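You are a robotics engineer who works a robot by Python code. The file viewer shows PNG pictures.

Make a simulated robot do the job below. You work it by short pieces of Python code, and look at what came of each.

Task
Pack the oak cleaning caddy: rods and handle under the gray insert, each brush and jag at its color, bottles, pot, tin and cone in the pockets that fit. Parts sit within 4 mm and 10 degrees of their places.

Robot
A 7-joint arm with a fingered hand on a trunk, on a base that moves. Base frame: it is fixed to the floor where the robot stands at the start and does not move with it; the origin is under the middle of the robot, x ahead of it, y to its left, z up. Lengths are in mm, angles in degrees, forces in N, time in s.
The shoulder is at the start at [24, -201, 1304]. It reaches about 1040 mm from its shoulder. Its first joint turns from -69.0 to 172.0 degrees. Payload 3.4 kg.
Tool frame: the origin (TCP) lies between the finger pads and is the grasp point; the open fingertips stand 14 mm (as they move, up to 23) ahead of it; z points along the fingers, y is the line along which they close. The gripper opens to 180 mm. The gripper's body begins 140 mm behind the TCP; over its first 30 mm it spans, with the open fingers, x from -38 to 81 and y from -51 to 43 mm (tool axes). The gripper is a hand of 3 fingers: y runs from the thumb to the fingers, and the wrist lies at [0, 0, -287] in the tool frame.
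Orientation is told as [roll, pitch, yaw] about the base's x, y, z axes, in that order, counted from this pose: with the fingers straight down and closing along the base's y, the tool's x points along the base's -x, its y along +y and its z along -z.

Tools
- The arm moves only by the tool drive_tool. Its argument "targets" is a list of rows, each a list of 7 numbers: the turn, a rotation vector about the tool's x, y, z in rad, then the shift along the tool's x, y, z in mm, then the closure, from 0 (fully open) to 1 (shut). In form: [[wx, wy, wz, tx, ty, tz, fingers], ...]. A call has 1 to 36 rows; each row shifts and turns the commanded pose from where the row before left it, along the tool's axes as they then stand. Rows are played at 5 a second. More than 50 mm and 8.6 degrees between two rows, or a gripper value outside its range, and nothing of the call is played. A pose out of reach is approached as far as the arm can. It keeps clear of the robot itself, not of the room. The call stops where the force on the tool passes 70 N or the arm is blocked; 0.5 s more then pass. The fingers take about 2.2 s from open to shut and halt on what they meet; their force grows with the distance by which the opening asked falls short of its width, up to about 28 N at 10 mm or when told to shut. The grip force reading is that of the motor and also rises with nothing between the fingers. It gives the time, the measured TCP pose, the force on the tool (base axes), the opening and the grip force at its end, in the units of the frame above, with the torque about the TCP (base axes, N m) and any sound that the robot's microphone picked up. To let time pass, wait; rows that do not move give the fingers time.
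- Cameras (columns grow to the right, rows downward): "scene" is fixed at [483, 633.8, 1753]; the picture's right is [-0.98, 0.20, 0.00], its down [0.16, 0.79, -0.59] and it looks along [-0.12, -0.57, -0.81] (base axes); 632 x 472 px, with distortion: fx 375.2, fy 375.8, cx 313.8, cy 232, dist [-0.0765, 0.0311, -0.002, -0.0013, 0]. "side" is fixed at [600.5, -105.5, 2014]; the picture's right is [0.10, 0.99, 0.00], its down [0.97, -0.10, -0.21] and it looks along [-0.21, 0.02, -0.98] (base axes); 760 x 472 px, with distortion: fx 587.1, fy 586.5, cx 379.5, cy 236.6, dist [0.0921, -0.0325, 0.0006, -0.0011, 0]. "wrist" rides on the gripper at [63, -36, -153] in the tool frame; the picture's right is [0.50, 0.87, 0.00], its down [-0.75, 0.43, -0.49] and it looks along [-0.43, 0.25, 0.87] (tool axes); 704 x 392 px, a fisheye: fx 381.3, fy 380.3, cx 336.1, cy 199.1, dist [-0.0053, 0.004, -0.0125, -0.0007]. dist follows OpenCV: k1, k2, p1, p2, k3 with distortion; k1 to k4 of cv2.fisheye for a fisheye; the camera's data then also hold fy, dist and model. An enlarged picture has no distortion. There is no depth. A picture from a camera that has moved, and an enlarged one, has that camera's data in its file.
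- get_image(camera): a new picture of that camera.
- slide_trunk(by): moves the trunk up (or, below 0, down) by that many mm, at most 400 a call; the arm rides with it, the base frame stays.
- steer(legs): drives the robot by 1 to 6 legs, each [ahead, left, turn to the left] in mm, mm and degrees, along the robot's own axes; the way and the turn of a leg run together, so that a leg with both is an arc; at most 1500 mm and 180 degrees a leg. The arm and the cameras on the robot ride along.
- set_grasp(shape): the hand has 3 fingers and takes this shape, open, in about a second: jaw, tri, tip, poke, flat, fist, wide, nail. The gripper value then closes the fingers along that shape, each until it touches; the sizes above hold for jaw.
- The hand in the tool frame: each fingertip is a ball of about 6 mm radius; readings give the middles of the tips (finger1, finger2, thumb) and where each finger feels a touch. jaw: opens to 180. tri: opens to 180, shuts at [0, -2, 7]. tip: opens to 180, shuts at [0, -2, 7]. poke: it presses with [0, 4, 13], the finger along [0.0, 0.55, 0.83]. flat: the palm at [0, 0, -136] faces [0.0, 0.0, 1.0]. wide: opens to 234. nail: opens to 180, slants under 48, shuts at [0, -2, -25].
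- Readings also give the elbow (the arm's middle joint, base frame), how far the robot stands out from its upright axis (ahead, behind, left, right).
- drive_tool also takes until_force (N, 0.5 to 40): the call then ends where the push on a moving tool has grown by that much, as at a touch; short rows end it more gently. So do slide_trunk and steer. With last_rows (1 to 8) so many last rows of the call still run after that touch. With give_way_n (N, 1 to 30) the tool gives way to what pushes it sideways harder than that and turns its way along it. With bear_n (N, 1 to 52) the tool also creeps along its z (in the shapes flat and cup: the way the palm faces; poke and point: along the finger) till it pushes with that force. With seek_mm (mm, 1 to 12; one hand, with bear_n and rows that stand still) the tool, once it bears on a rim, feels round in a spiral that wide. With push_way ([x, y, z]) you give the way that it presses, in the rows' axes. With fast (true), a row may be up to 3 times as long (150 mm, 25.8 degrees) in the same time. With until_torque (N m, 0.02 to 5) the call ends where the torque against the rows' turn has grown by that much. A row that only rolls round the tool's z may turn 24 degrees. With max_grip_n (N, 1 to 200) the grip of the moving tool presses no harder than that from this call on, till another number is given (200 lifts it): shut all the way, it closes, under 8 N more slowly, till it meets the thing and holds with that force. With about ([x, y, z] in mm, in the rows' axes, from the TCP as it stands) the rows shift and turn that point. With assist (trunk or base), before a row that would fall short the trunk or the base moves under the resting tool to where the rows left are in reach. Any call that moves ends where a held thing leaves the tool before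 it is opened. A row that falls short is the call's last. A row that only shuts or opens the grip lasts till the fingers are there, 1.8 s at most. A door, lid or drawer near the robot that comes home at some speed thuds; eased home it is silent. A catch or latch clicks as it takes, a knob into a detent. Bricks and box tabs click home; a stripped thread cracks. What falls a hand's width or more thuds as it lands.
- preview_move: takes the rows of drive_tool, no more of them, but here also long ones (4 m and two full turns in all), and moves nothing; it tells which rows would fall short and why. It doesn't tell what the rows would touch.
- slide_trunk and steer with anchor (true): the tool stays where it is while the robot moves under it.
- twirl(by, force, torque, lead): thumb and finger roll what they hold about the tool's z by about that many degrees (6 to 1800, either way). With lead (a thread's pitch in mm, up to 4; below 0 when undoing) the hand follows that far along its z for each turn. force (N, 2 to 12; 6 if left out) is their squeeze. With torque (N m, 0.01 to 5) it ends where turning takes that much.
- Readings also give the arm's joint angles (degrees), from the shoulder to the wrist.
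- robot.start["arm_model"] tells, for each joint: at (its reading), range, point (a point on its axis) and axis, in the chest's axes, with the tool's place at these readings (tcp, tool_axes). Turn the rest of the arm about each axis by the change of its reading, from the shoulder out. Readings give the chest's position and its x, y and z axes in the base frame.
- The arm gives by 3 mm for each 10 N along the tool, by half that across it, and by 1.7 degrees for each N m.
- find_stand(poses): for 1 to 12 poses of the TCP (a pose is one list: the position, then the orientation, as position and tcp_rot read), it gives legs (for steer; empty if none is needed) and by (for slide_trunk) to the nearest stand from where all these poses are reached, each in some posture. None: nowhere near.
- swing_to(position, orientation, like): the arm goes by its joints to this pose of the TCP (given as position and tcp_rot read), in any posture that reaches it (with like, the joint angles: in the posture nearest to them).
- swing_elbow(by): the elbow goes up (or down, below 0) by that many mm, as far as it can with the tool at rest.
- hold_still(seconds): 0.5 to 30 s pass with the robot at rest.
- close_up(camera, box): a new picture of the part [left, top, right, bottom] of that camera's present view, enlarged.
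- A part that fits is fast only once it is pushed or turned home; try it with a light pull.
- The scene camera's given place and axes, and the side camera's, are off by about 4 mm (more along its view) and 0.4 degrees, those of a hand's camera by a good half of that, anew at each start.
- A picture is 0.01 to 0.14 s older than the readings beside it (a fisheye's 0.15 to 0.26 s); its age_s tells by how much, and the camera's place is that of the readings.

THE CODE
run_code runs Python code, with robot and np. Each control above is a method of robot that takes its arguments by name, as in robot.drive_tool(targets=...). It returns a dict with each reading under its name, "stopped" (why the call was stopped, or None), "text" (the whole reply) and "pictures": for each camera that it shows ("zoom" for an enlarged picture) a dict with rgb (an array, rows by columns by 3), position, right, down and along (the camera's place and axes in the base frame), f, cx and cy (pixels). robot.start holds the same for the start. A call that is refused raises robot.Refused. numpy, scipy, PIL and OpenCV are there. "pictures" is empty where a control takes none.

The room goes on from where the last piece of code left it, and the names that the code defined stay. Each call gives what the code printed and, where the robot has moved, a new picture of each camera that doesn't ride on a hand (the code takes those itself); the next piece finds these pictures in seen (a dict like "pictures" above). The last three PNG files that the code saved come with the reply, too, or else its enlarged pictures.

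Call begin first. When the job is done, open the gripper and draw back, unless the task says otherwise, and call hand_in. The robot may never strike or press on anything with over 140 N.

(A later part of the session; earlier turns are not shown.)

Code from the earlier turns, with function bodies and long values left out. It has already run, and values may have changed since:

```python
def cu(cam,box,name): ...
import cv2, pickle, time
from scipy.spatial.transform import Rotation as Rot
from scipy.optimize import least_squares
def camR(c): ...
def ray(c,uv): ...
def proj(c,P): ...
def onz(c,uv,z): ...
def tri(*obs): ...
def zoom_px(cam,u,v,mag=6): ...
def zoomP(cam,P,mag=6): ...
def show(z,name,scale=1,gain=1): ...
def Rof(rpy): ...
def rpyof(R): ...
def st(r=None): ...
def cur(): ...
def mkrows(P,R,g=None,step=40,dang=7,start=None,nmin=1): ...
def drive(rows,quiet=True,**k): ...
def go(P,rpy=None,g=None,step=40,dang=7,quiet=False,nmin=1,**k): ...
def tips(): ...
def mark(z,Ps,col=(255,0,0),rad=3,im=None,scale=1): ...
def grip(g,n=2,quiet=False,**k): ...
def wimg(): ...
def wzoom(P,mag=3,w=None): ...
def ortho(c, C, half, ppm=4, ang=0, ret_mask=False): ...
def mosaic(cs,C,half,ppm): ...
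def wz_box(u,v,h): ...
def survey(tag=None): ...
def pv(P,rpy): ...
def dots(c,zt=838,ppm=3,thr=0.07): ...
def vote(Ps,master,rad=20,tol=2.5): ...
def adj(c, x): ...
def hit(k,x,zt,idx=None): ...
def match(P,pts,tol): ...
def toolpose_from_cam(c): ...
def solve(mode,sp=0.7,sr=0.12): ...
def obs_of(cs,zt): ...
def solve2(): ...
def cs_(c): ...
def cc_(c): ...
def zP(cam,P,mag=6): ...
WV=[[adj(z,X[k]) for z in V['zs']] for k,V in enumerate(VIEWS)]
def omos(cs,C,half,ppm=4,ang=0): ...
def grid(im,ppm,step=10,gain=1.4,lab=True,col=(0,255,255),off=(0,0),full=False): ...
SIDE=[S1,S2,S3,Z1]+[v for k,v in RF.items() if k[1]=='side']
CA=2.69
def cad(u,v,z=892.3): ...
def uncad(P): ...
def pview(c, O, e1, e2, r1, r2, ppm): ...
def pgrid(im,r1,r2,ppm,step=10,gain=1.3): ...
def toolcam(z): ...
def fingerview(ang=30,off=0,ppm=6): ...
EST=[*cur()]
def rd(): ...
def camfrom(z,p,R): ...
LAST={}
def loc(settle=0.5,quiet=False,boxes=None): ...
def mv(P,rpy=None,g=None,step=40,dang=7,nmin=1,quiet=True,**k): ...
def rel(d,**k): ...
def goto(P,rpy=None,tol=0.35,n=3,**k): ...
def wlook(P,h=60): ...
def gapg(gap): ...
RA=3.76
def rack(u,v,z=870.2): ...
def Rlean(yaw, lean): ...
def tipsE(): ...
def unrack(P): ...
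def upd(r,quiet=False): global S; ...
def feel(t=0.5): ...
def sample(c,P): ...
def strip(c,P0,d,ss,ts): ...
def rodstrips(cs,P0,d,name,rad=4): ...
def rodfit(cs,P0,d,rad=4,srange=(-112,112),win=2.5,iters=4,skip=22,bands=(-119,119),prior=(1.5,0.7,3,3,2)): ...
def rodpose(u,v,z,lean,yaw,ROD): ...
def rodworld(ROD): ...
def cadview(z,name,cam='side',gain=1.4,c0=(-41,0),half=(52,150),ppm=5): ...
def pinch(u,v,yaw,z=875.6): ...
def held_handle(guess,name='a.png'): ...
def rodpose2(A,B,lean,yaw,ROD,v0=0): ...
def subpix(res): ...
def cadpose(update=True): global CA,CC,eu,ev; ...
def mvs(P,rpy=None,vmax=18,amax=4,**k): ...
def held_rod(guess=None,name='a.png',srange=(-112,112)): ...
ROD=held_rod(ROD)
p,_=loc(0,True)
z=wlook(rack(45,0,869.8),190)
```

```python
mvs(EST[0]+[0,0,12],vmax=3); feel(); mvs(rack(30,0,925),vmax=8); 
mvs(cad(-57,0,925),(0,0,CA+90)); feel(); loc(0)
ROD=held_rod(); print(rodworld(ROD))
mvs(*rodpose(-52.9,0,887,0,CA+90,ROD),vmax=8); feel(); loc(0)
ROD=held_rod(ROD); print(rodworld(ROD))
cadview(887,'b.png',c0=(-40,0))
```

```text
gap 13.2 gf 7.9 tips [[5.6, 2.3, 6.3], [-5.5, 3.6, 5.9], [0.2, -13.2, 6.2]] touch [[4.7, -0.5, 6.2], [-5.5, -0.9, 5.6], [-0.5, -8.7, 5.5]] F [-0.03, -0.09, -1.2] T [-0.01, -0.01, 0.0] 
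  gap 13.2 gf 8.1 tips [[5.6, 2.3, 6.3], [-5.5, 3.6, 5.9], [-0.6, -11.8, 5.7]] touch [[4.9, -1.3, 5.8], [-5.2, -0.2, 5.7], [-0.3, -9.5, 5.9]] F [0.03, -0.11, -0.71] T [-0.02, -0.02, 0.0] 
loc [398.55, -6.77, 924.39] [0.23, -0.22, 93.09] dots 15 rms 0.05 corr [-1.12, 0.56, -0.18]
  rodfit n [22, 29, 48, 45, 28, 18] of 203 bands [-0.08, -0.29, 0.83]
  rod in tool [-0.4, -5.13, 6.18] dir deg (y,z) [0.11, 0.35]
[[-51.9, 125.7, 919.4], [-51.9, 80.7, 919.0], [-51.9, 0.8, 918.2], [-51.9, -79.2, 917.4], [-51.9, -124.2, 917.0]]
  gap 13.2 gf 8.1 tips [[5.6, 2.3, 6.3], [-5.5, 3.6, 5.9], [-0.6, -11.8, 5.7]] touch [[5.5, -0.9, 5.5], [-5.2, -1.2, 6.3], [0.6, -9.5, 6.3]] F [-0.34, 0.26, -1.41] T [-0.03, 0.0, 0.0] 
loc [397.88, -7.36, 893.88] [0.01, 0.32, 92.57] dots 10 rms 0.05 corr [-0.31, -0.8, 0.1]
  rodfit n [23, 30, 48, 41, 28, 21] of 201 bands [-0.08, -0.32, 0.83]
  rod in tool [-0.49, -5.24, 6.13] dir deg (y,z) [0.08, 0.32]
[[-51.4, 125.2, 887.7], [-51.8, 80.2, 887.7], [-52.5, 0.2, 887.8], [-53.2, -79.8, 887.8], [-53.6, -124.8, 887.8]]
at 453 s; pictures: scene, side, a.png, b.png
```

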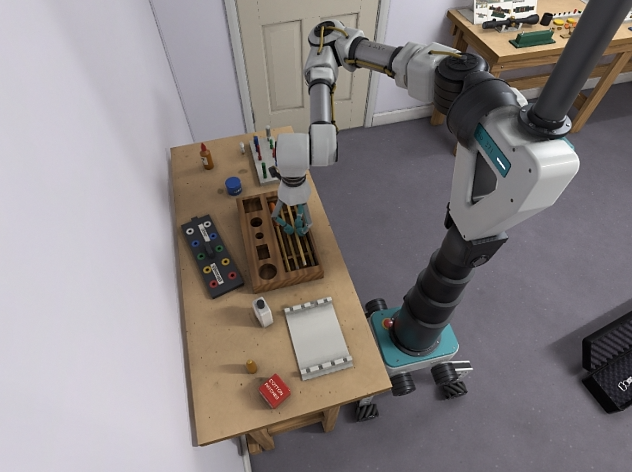

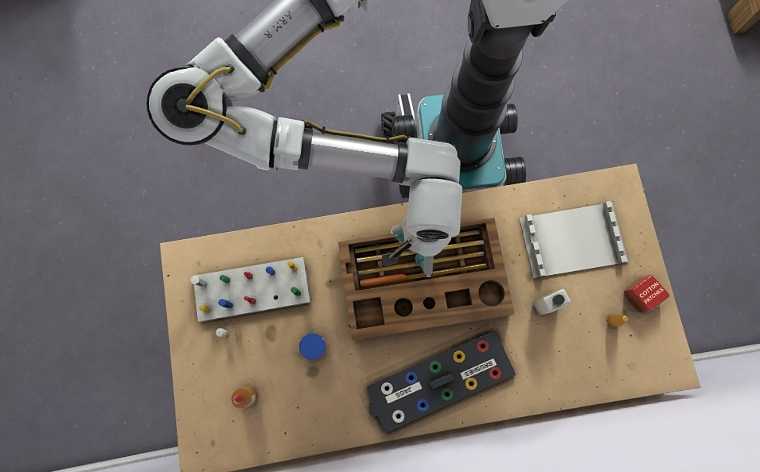

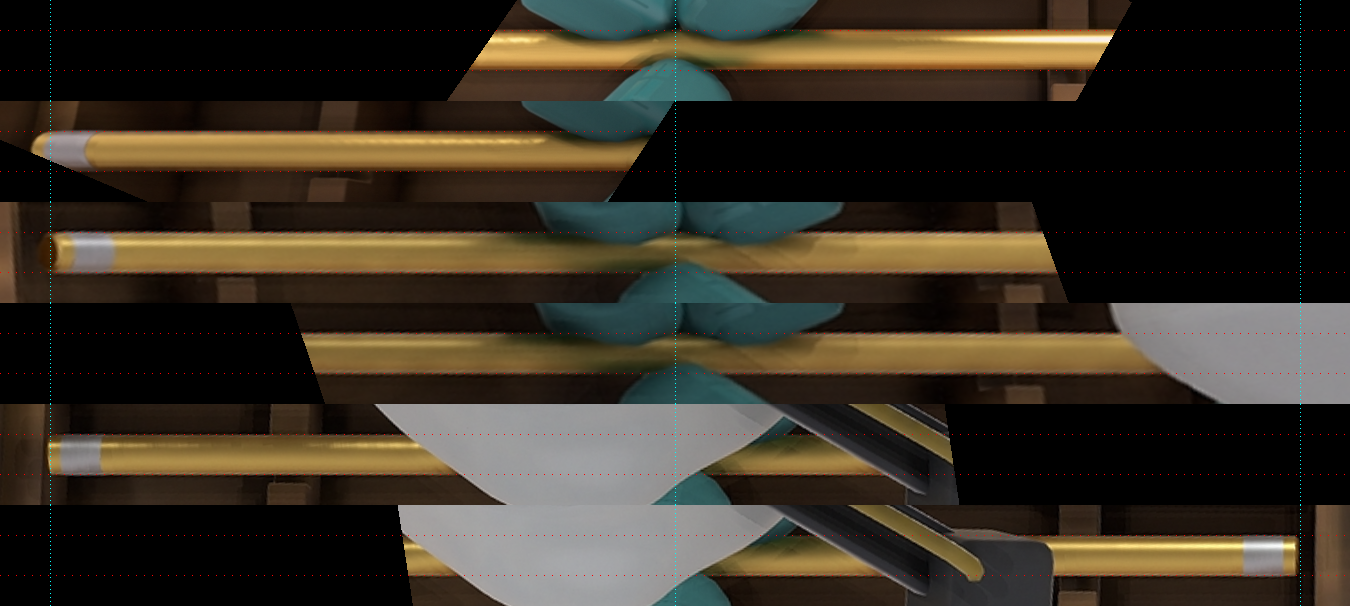

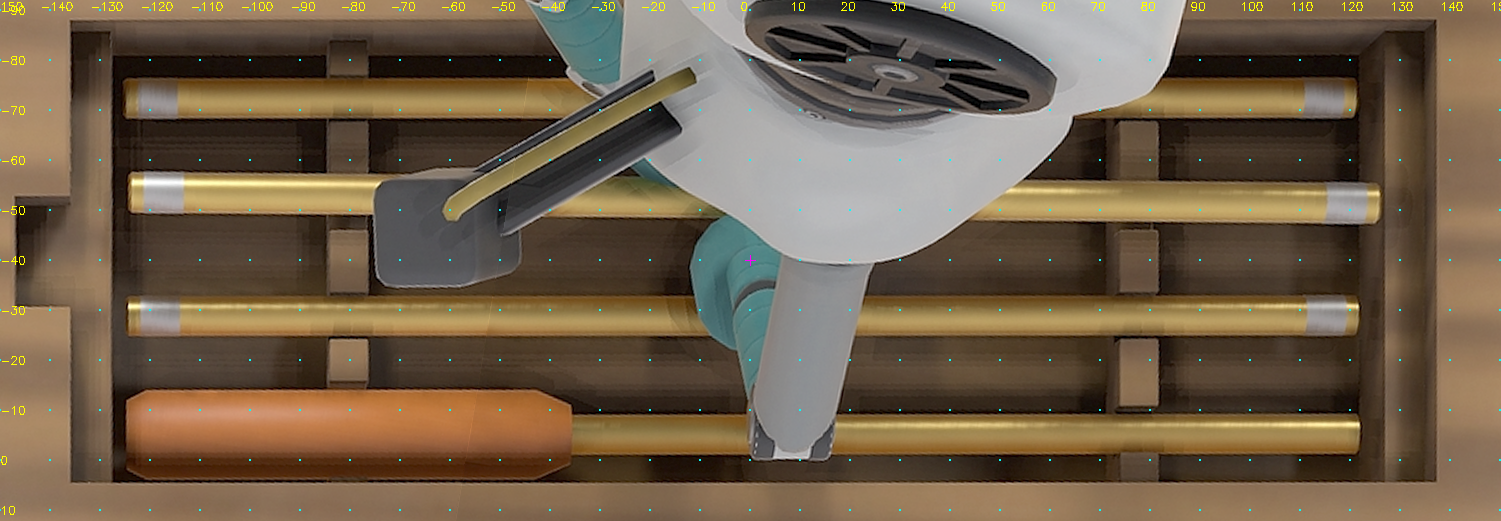

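```python
mvs(*rodpose(-52.9,0,879.5,0,CA+90,ROD),vmax=3); feel(); loc(0); print(rodworld(ROD))
r=mv(*rodpose(-52.9,0,873,0,CA+90,ROD),step=1,until_force=2.5); feel(); loc(0); print(rodworld(ROD))
z=wlook(cad(-53,0,872),190); show(z,'a.png',1,1.3)
cadview(873,'b.png',c0=(-40,0))
```

```text
gap 13.2 gf 8.3 tips [[5.6, 2.3, 6.3], [-5.5, 3.6, 5.9], [-0.6, -11.8, 5.7]] touch [[4.8, -1.5, 6.3], [-4.7, -0.7, 6.7], [0.6, -8.8, 5.9]] F [0.11, -0.3, -1.02] T [-0.04, 0.05, 0.05] 
loc [397.71, -8.34, 885.05] [-0.42, 0.34, 93.08] dots 10 rms 0.04 corr [0.05, -0.12, 0.81]
[[-52.7, 124.3, 878.9], [-52.7, 79.3, 878.9], [-52.6, -0.7, 879.0], [-52.6, -80.7, 879.0], [-52.6, -125.7, 879.0]]
  gap 13.2 gf 8.3 tips [[5.6, 2.3, 6.3], [-5.5, 3.6, 5.9], [-0.6, -11.8, 5.7]] touch [[4.6, -1.1, 5.8], [-4.1, -0.9, 6.2], [0.1, -9.1, 6.1]] F [-0.17, 0.25, -0.97] T [0.0, 0.01, -0.02] 
loc [397.28, -7.56, 879.25] [0.13, 0.16, 93.11] dots 10 rms 0.04 corr [-0.08, -0.18, 0.11]
[[-53.2, 125.1, 873.5], [-53.1, 80.1, 873.3], [-53.1, 0.1, 873.1], [-53.0, -79.9, 872.9], [-53.0, -124.9, 872.8]]
at 457 s; pictures: scene, side, a.png, b.png
```

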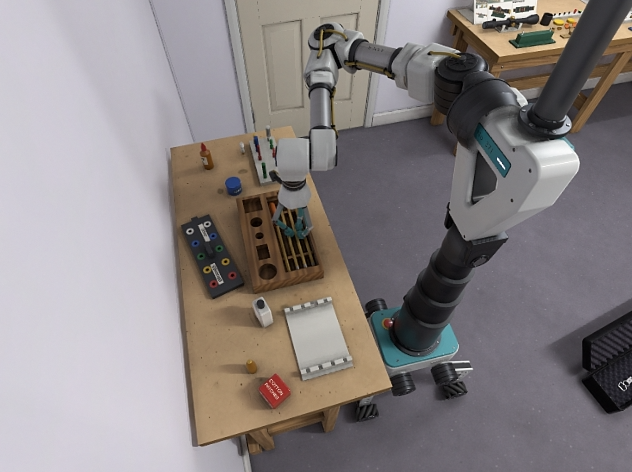

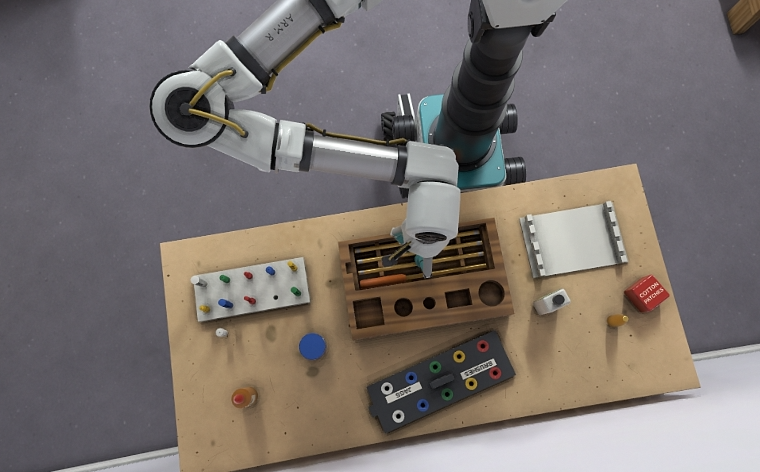

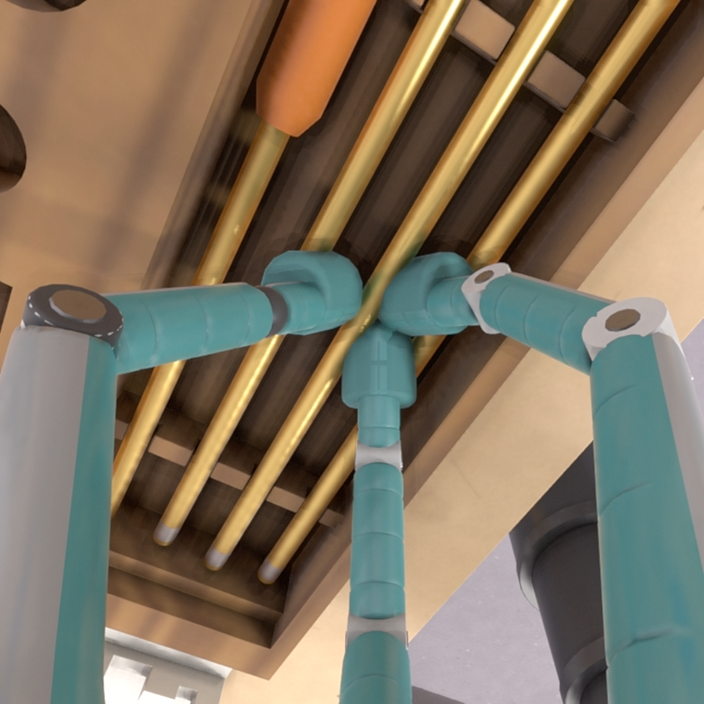

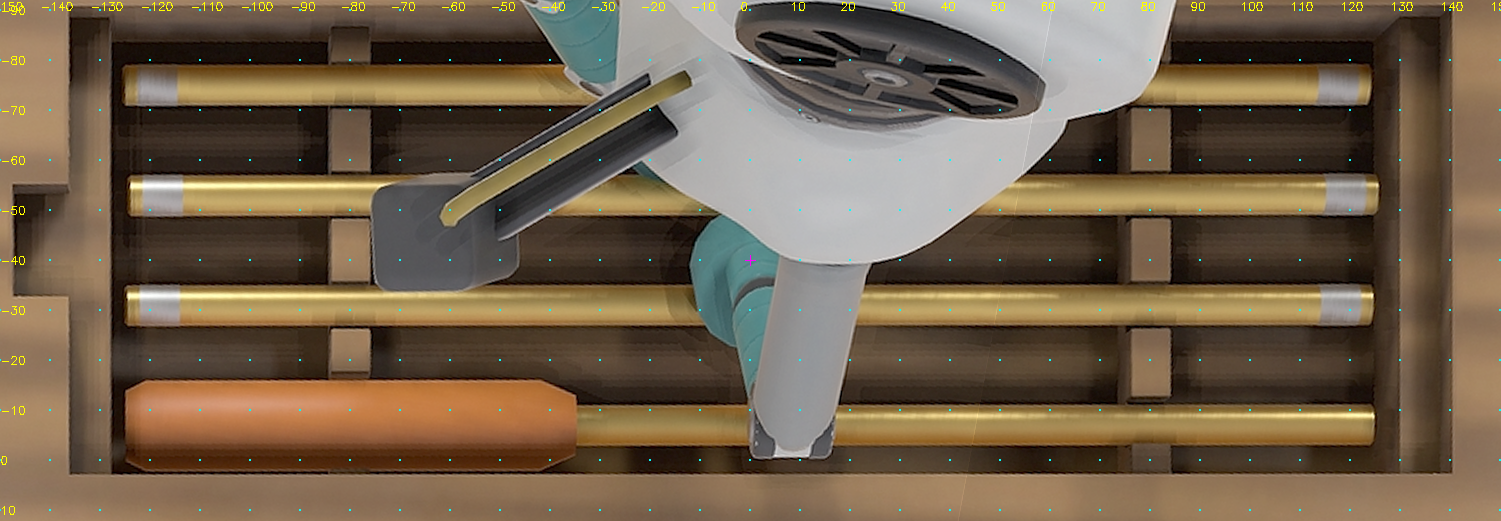

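```python
grip(gapg(17),3,True); feel()
rel((0,0,14),step=3); feel(); rel((0,0,80),step=30)
grip(gapg(120),3,True)
mv((500,-20,1000),(0,0,90)); loc(); Va=LAST['zs']
mv((560,-260,1030),(0,0,20)); loc()
cadpose(); cadview(870.9,'a.png',c0=(-40,0))
show(grid(omos(Va,cad(-40,0,870.9),(52,150),5,CA),5,off=(-40,0)),'b.png')
IC=np.array([650.3,5.1,863.2]); IA=16.2
show(grid(omos([zP('side',p,6) for p in[(660,-70,863),(640,70,863)]],IC,(55,155),5,IA),5),'c.png')
```

```text
gap 17.4 gf 0.1 tips [[7.4, 5.3, 5.8], [-7.0, 4.8, 6.1], [-0.2, -15.1, 6.7]] touch [[7.7, -1.0, 6.8], None, [-0.1, -9.3, 6.8]] F [-0.28, -0.59, 0.04] T [-0.01, 0.01, 0.01] 
  gap 17.6 gf 0.0 tips [[12.5, 6.8, 6.8], [-13.5, 6.6, 6.5], [0.1, -14.9, 6.5]] touch None F [-0.05, 0.43, 0.11] T [-0.02, -0.03, 0.03] 
loc [499.33, -19.32, 998.37] [-0.06, 0.13, 90.25] dots 25 rms 0.06 corr [0.15, -0.18, -0.61]
loc [560.24, -260.56, 1032.03] [0.01, 0.16, 19.85] dots 50 rms 0.07 corr [-0.28, 0.43, -0.55]
caddy shift [0.01, 0.01] turn 0.00 inliers 24 of 24 -> [455.51, -4.1, 893.2] 2.99
at 469 s; pictures: scene, side, a.png, b.png, c.png
```

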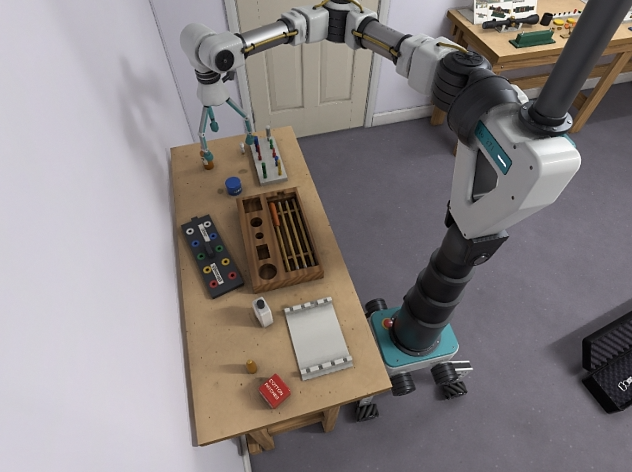

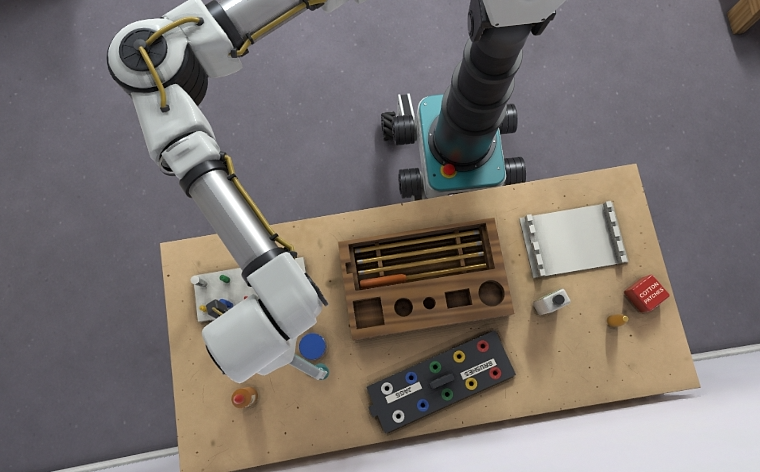

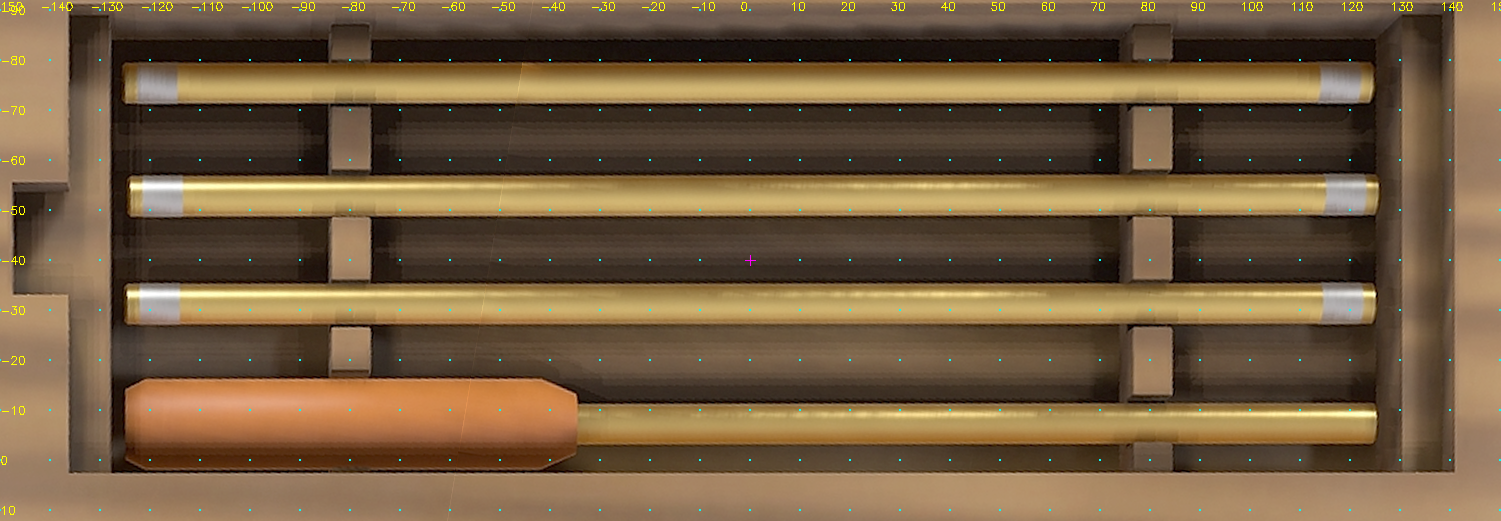

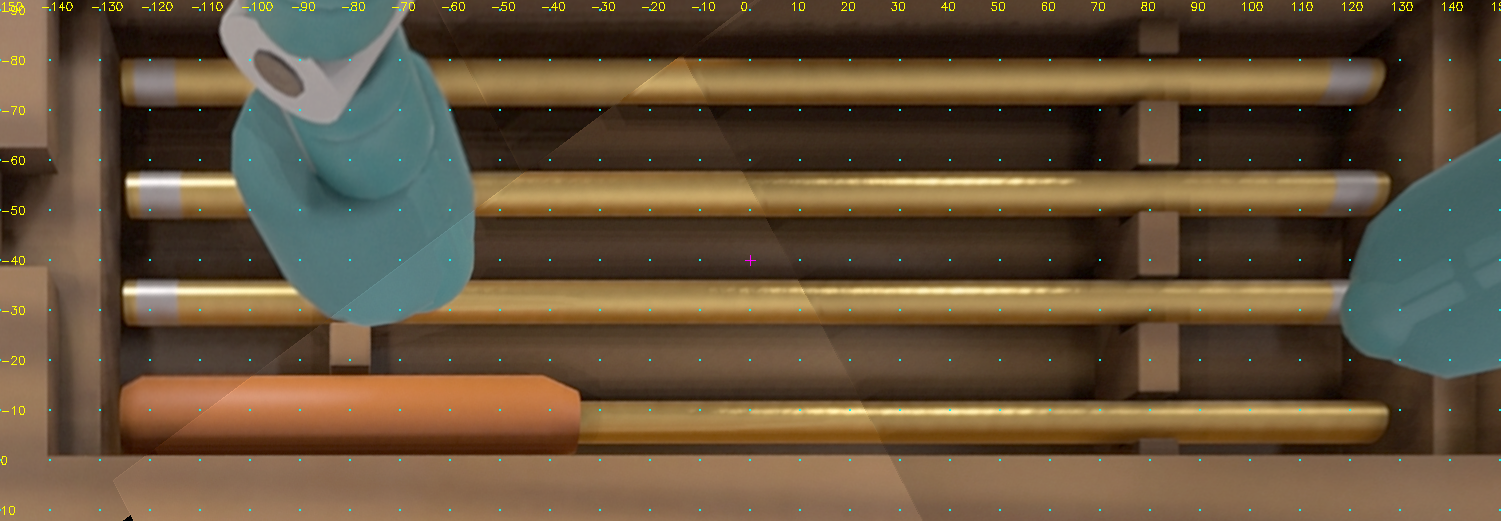

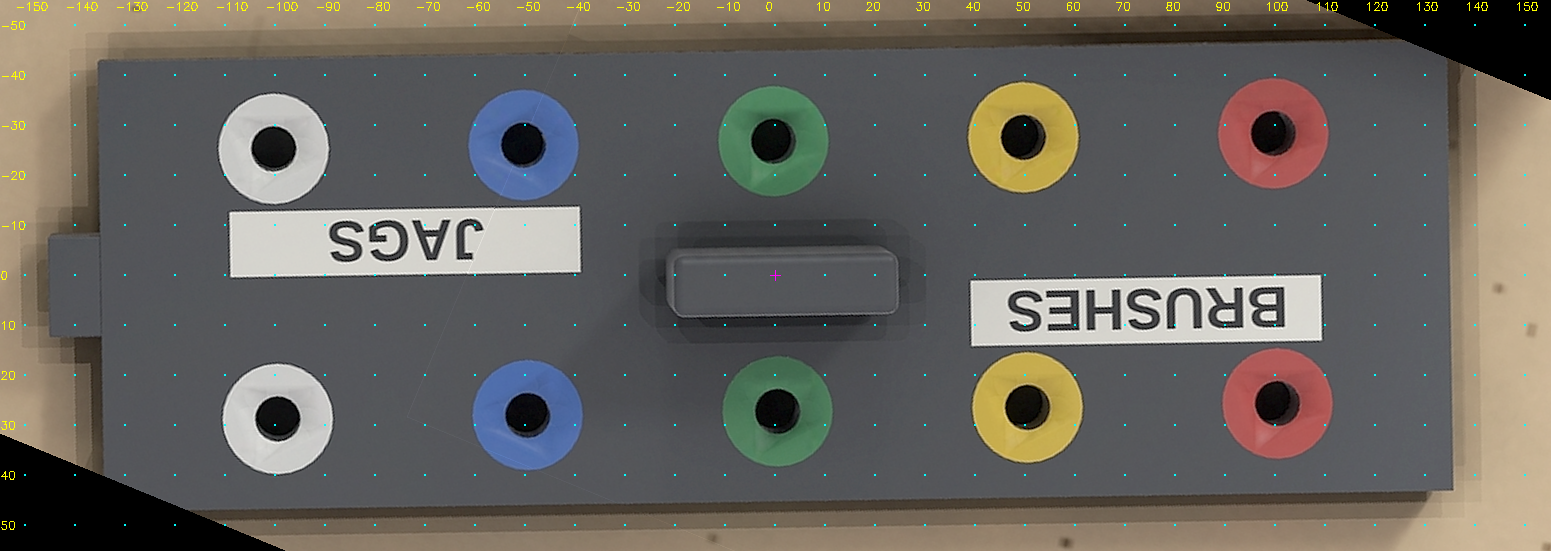

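```python
HOLES={(row,col):np.array([u,v,0.]) for row,u in(('jag',-27),('brush',27)) for col,v in zip(('white','blue','green','yellow','red'),(-100,-50,0,50,100))}
def Rz(a): return Rot.from_euler('z',a,degrees=True).as_matrix()
def ringpts(c,O,R,h,rad=11,win=2.5):
    th=np.linspace(0,2*np.pi,72,endpoint=False); rr=np.arange(rad-win,rad+win+.01,0.1)
    e=np.cos(th)[:,None]*R[:,0]+np.sin(th)[:,None]*R[:,1]; C=O+R@h
    im,ok=sample(c,C+rr[None,:,None]*e[:,None,:]); im=cv2.GaussianBlur(im,(0,0),sigmaX=1.5,sigmaY=0.3); out=[]
    for i in range(72):
        if not ok[i].all(): continue
        g=np.linalg.norm(np.gradient(im[i],axis=0),axis=1); j=g[3:-3].argmax()+3; o=im[i,min(j+7,len(rr)-1)]
        if g[j]<2 or o.max()-o.min()>22 or o.max()>120: continue
        w=g[max(j-3,0):j+4]**2; r=(rr[max(j-3,0):j+4]*w).sum()/w.sum(); out.append(C+r*e[i])
    return np.array(out)
def insertpose(cs,O,R,prior=(3,3,3,2,2,2),skip=()):
    O=np.array(O,float); acc=np.zeros(6)
    for win in(3.5,2,1.2):
        rays=[]
        for ci,c in enumerate(cs):
            for k,h in HOLES.items():
                if k in skip: continue
                P=ringpts(c,O,R,h,win=win)
                if len(P)>=30: rays.append((np.array(c['position']),P-c['position'],h,ci))
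        def res(x):
            Rn=Rot.from_rotvec(np.radians(x[3:])).as_matrix()@R; On=O+x[:3]; out=[]
            for o,d,h,ci in rays:
                oo=Rn.T@(o-On); dd=d@Rn; p=oo+dd*(-oo[2]/dd[:,2])[:,None]; out.append(np.linalg.norm(p-h,axis=1)-11)
            return np.concatenate(out)
        x=least_squares(lambda x:np.r_[res(x)/0.5,(x+acc)/np.array(prior)],np.zeros(6),loss='soft_l1',f_scale=0.6).x; e=res(x); acc+=x
        O=O+x[:3]; R=Rot.from_rotvec(np.radians(x[3:])).as_matrix()@R
    print('  insert',O.round(2).tolist(),Rot.from_matrix(R).as_euler('xyz',degrees=True).round(2).tolist(),'rings',np.bincount([r[3] for r in rays],minlength=len(cs)).tolist(),'med err %.2f'%np.median(np.abs(e)))
    return O,R
cs=[zP(cam,p,6) for cam in('side','scene') for p in[(660,-70,863),(640,70,863)]]
IO,IR=insertpose(cs+WV[3]+WV[1],IC,Rz(17.06))
r1,r2=(-35,35),(-40,10)
ims=[]
for k in(0,1,3):
    for c in WV[k]:
        uv=proj(c,IO)[0]
        if 30<uv[0]<670 and 30<uv[1]<670:
            sgn=np.sign((c['position']-IO)@IR[:,0]); ims.append(pgrid(pview(c,IO+sgn*6*IR[:,0],IR[:,1],[0,0,-1],r1,r2,6),r1,r2,6,gain=2)); break
show(np.hstack(ims),'a.png')
```

```text
insert [650.43, 5.13, 863.35] [0.04, 0.02, 17.09] rings [7, 8, 8, 9, 0, 0, 3, 5, 4, 2, 3, 4, 1, 6, 0, 0] med err 0.07
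at 469 s; pictures: a.png
```

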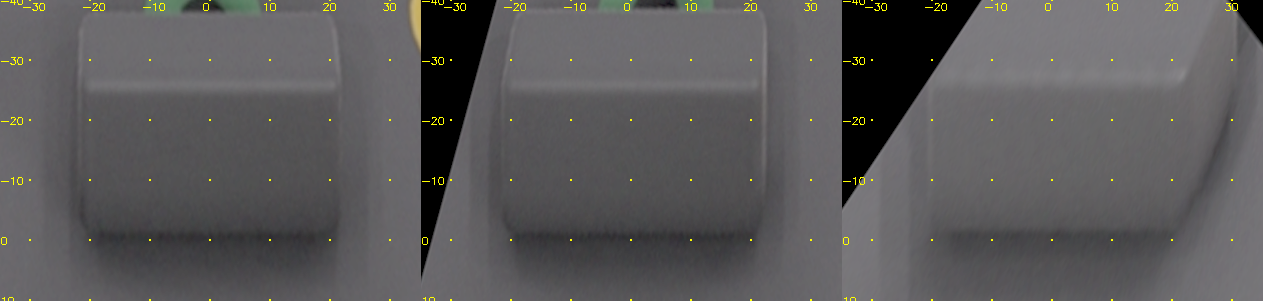

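```python
IA=17.09; grip(gapg(32),3,True)
Pg=IO+IR@np.array([4.2,-0.5,20.0])
mv(Pg+[0,0,110],(0,0,IA-90)); mv(Pg+[0,0,30],step=25); loc()
mv(Pg+[0,0,3],(0,0,IA-90),step=5,until_force=3); goto(Pg,(0,0,IA-90),tol=0.7,n=3); feel()
grip(gapg(19),3,True,max_grip_n=20); feel(); grip(1.0,4,True); feel(1)
rel((0,0,5),step=1.5); feel(2); loc(0)
z=wlook(EST[0],150); show(z,'a.png',1,1.4)
```

```text
loc [654.82, 6.68, 912.93] [-0.02, -0.02, -72.91] dots 21 rms 0.05 corr [0.82, -0.26, -0.85]
at [653.92, 5.9, 883.3] [-0.01, -0.04, -72.93] err 0.68 mm 0.04 deg tries 2
  gap 31.8 gf 0.0 tips [[18.5, 11.4, 6.2], [-18.8, 11.0, 6.8], [0.3, -21.5, 6.5]] touch None F [-0.46, 0.14, 0.21] T [0.01, 0.01, -0.01] 
  gap 19.2 gf 1.4 tips [[12.9, 8.6, 7.0], [-13.5, 8.5, 6.5], [0.0, -14.6, 6.2]] touch [[13.5, 2.2, 7.1], [-12.7, 1.5, 6.6], [0.6, -9.9, 6.4]] F [0.35, -0.29, 0.65] T [0.03, 0.0, 0.0] 
  gap 15.9 gf 19.5 tips [[4.1, 4.3, 4.6], [-4.9, 3.1, 4.7], [-0.2, -14.0, 6.0]] touch [[3.9, 0.7, 5.9], [-4.2, 1.2, 5.6], [0.1, -12.3, 6.3]] F [-0.04, 0.01, -0.03] T [0.05, -0.02, 0.02] 
  gap 15.8 gf 20.1 tips [[4.1, 4.3, 4.6], [-4.9, 3.1, 4.7], [-0.2, -14.0, 6.0]] touch [[4.3, 1.0, 5.6], [-4.3, 0.2, 6.7], [-0.3, -11.9, 6.2]] F [-0.02, 0.05, -3.33] T [0.01, -0.02, -0.05] 
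loc [654.04, 5.86, 888.38] [0.01, -0.02, -72.92] dots 19 rms 0.04 corr [0.37, -0.27, 0.04]
at 489 s; pictures: scene, side, a.png
```

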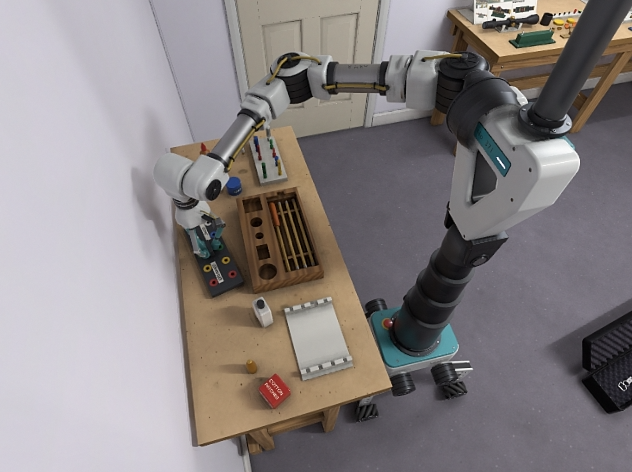

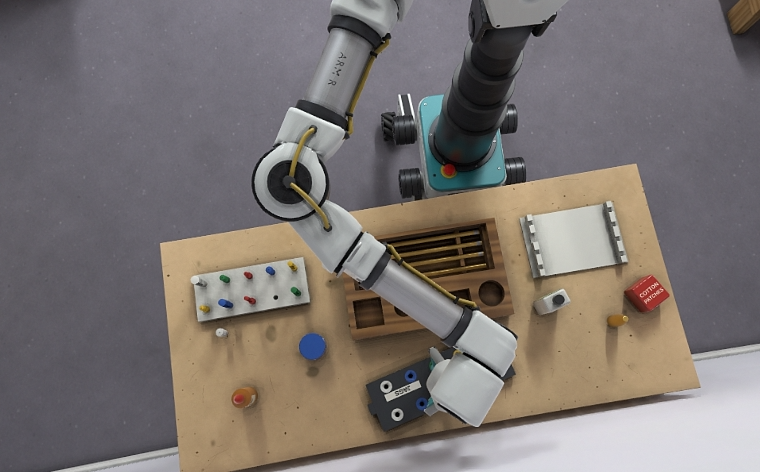

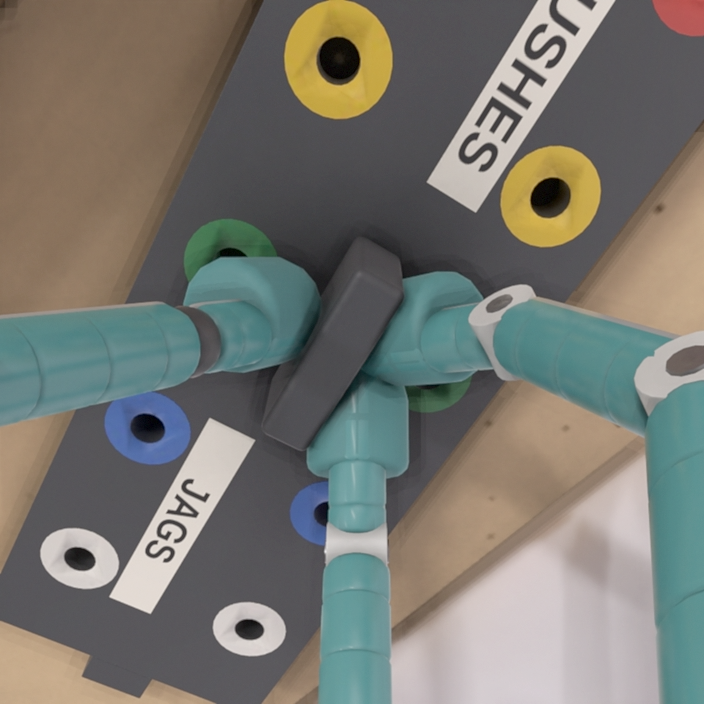

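```python
def totool(O,R): return EST[1].T@(O-EST[0]),EST[1].T@R
def toworld(T): return EST[0]+EST[1]@T[0],EST[1]@T[1]
def posefor(O,R,T):
    Rt=R@T[1].T; return O-Rt@T[0],Rt
def held_insert(T):
    O,R=toworld(T); cs=LAST['zs']+[zP(cam,O+R[:,1]*s,6) for cam in('side','scene') for s in(-70,70)]
    O,R=insertpose(cs,O,R); T=totool(O,R); print('  in caddy',uncad(O).round(2).tolist(),(Rot.from_matrix(Rz(-CA)@R).as_euler('xyz',degrees=True)).round(2).tolist()); return T
TI_=totool(IO+[0,0,4.5]-1.5*IR[:,0],IR); TI_=held_insert(TI_)
mvs(EST[0]+[0,0,65],vmax=10); feel()
mvs(*posefor(cad(-41,0,930),Rz(CA),TI_),vmax=18,amax=2.5); feel(1); loc(0); TI_=held_insert(TI_)
mvs(*posefor(cad(-41,0,912),Rz(CA),TI_),vmax=6,amax=1); feel(1); loc(0); TI_=held_insert(TI_)
cadview(912,'a.png',c0=(-40,0),half=(60,160))
```

```text
insert [647.92, 3.99, 868.73] [0.17, 0.29, 16.49] rings [1, 2, 4, 3, 1, 0, 4, 2, 7, 7] med err 0.08
  in caddy [192.58, -1.96, 868.73] [0.17, 0.29, 13.5]
  gap 16.4 gf 19.7 tips [[4.1, 4.3, 4.6], [-5.7, 3.7, 5.1], [-0.2, -14.0, 6.0]] touch [[4.8, 0.8, 5.2], [-3.8, 1.3, 5.6], [0.6, -11.6, 7.3]] F [0.26, 0.55, -3.12] T [0.02, -0.03, -0.02] 
  gap 16.3 gf 19.8 tips [[4.1, 4.3, 4.6], [-5.7, 3.7, 5.1], [-0.2, -14.0, 6.0]] touch [[4.4, 0.2, 5.6], [-4.3, 0.9, 6.1], [0.3, -12.1, 6.0]] F [-0.09, 0.18, -3.17] T [-0.01, -0.07, 0.01] 
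loc [420.7, -5.34, 949.58] [0.54, 0.06, -86.07] dots 30 rms 0.07 corr [0.66, 0.32, 0.58]
  insert [414.67, -5.72, 929.87] [0.6, 0.15, 3.02] rings [1, 2, 4, 3, 1, 0, 5, 5, 7, 8] med err 0.06
  in caddy [-40.87, 0.52, 929.87] [0.6, 0.15, 0.03]
  gap 16.3 gf 19.9 tips [[4.1, 4.3, 4.6], [-5.7, 3.7, 5.1], [-0.2, -14.0, 6.0]] touch [[4.0, 0.8, 5.9], [-3.6, 1.8, 6.3], [-0.1, -12.0, 6.1]] F [0.03, -0.07, -3.39] T [0.01, -0.01, -0.02] 
loc [420.69, -5.04, 931.31] [0.66, -0.93, -86.55] dots 19 rms 0.05 corr [-0.38, 0.23, 0.42]
  insert [414.64, -5.68, 911.54] [-0.35, 0.02, 2.53] rings [0, 2, 4, 3, 1, 0, 5, 6, 8, 8] med err 0.08
  in caddy [-40.9, 0.56, 911.54] [-0.35, 0.02, -0.47]
at 501 s; pictures: scene, side, a.png
```

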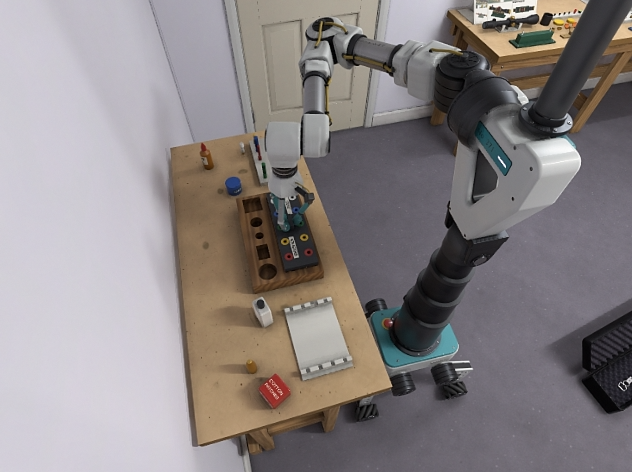

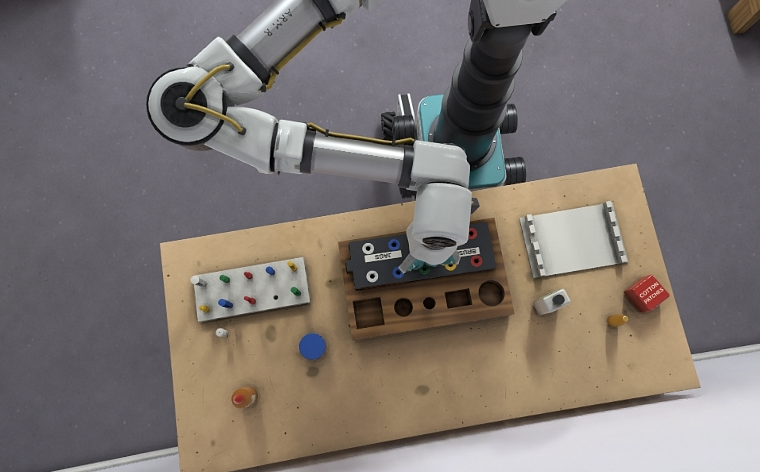

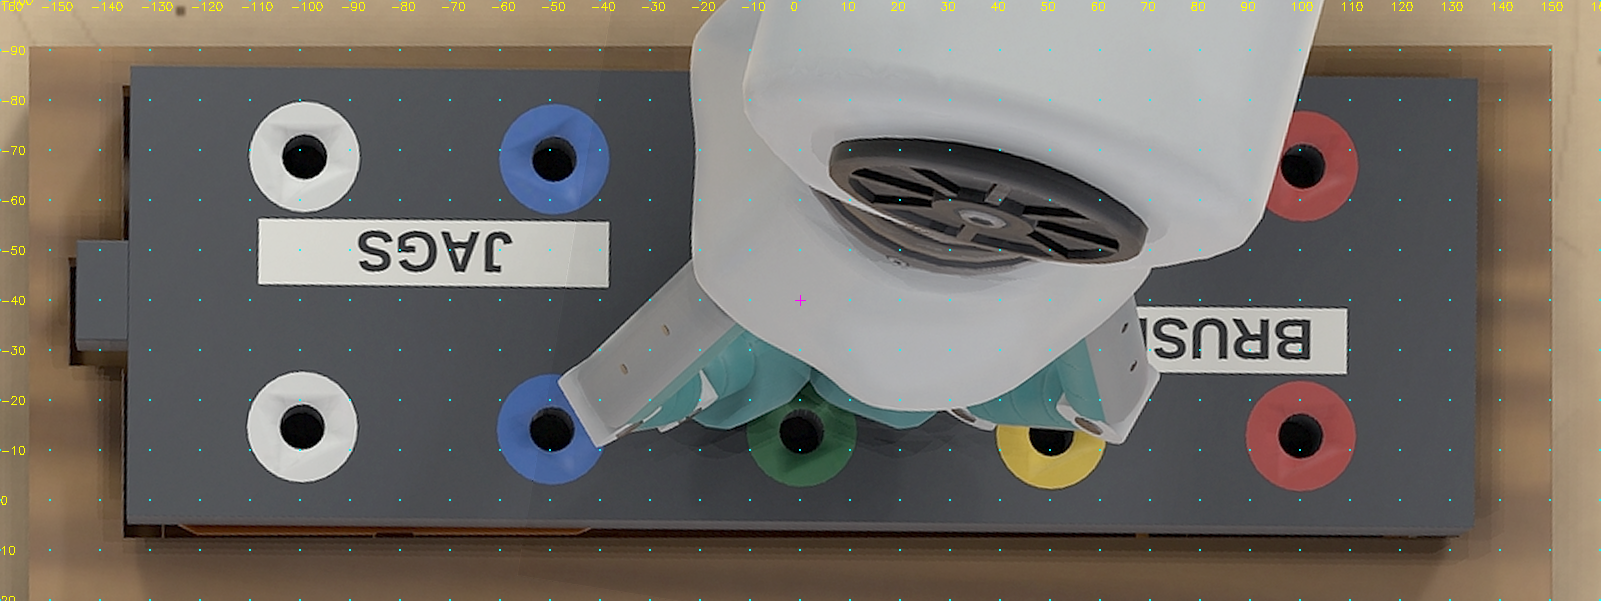

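```python
def inserr():
    O,R=toworld(TI_); cs=np.array([[a,b,-14.] for a in(-45,45) for b in(-135,135)]); e=np.array([uncad(O+R@c)[:2]-(c[:2]+[-41,0]) for c in cs]); return np.abs(e).max(),uncad(O),Rot.from_matrix(Rz(-CA)@R).as_euler('xyz',degrees=True)
gain=0.6
for i in range(6):
    P,R=posefor(cad(-41,0,909.5),Rz(CA),TI_); dr=Rot.from_matrix(R@EST[1].T).as_rotvec()*gain
    mv(EST[0]+(P-EST[0])*0.8,Rot.from_rotvec(dr).as_matrix()@EST[1],nmin=2); loc(quiet=True); e,o,a=inserr(); print(round(e,2),o.round(2).tolist(),a.round(2).tolist())
    if e<0.55: break
if e<0.8:
    r=rel((0,0,-14.5),step=1.5,until_force=4); feel(1); loc(0); TI_=held_insert(TI_)
z=zP('scene',cad(-41,0,890),4.5); show(z,'b.png',1.7,1.4)
```

```text
0.62 [-40.52, -0.57, 910.08] [0.23, -0.08, 0.05]
0.16 [-41.06, 0.11, 909.52] [-0.21, 0.08, 0.03]
  gap 16.4 gf 20.2 tips [[4.1, 4.3, 4.6], [-5.7, 3.7, 5.1], [-0.2, -14.0, 6.0]] touch [[4.3, 1.4, 6.3], [-4.0, 1.0, 7.2], [-0.4, -12.5, 5.9]] F [-0.07, -0.15, -0.43] T [0.02, -0.03, 0.0] 
loc [420.52, -5.83, 915.93] [0.61, -0.78, -86.04] dots 18 rms 0.06 corr [0.24, -0.19, 0.0]
  insert [414.48, -6.5, 896.41] [0.07, -0.04, 3.0] rings [0, 1, 4, 3, 1, 0, 5, 6, 8, 8] med err 0.06
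  in caddy [-41.1, -0.25, 896.41] [0.07, -0.04, 0.01]
at 507 s; pictures: scene, side, b.png
```

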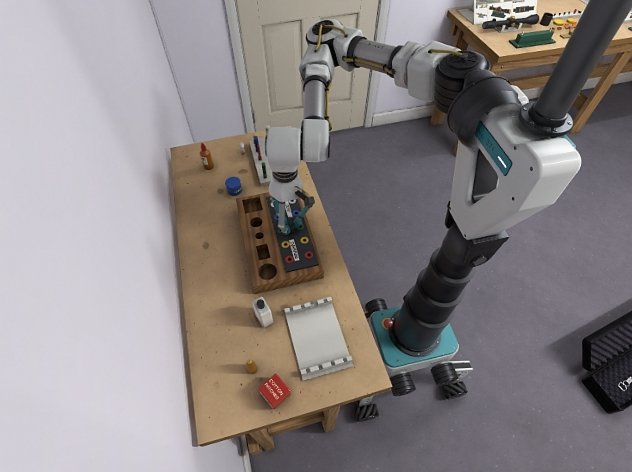

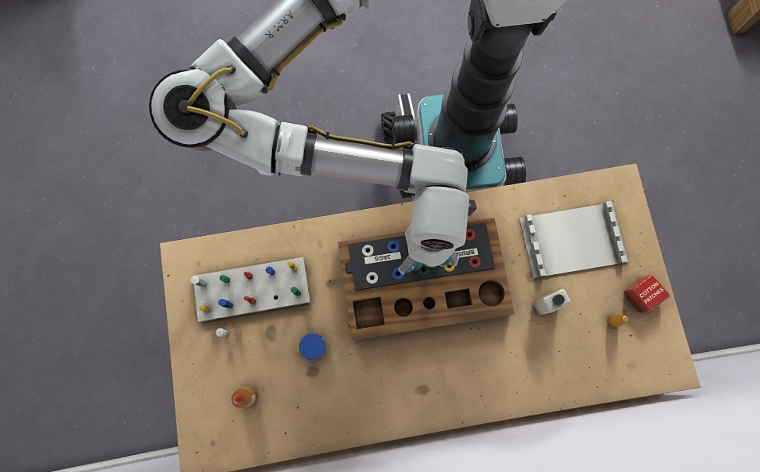

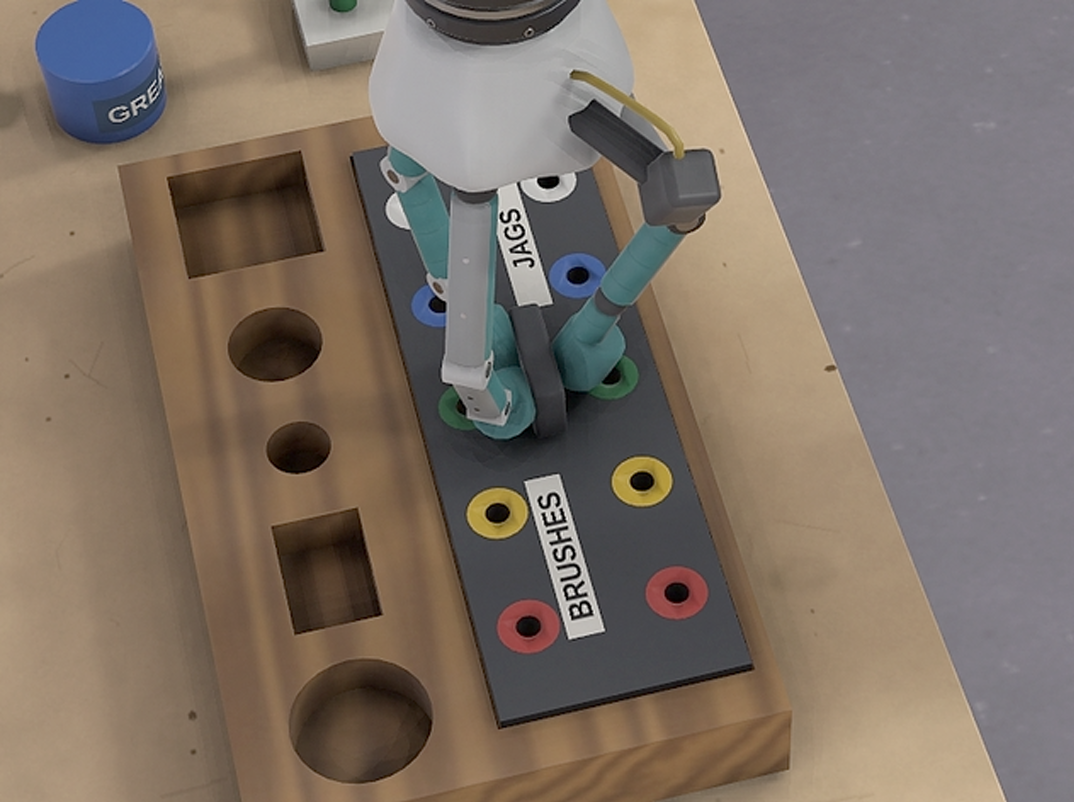

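```python
grip(gapg(30),3,True); feel(); rel((0,0,30),step=8); rel((0,0,70),step=30)
grip(gapg(150),3,True)
mv((380,-200,1010),(0,0,-60)); loc(); BV=[LAST['zs']]
def extra(Ps,h=45):
    return [wlook(P,h) for P in Ps]
mv((520,-270,1010),(0,0,-120)); loc(); BV.append(LAST['zs'])
mv((330,-330,1000),(0,0,-30)); loc(); BV.append(LAST['zs'])
zb=wlook((440,-330,885),120); show(zb,'a.png',1.4,1.2)
cs=[zP(cam,cad(-41,s,896),6) for cam in('side','scene') for s in(-70,70)]
cadpose(); IO,IR=insertpose(cs,cad(-41,0,896.4),Rz(CA))
BC=np.array([437.,-328,864.2]); BA=3.9
show(grid(omos(SIDE,BC,(100,125),5,BA),5,gain=1.0),'b.png')
```

```text
gap 29.6 gf 0.0 tips [[17.8, 12.0, 6.7], [-18.3, 11.6, 7.0], [0.2, -20.4, 7.0]] touch None F [0.13, 0.02, 0.16] T [-0.05, 0.0, 0.0] 
loc [378.55, -201.2, 1007.76] [0.1, -0.05, -60.37] dots 40 rms 0.09 corr [0.46, -0.16, 0.64]
loc [520.72, -269.4, 1009.92] [-0.44, 0.01, -119.78] dots 25 rms 0.07 corr [1.09, 0.34, -0.21]
loc [330.78, -328.19, 999.93] [0.04, -0.22, -29.94] dots 50 rms 0.09 corr [0.55, 0.49, 0.09]
caddy shift [0.0, -0.0] turn -0.00 inliers 18 of 18 -> [455.51, -4.1, 893.2] 2.99
  insert [414.44, -6.47, 896.32] [-0.01, -0.01, 3.01] rings [8, 8, 8, 8] med err 0.06
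at 522 s; pictures: scene, side, a.png, b.png
```

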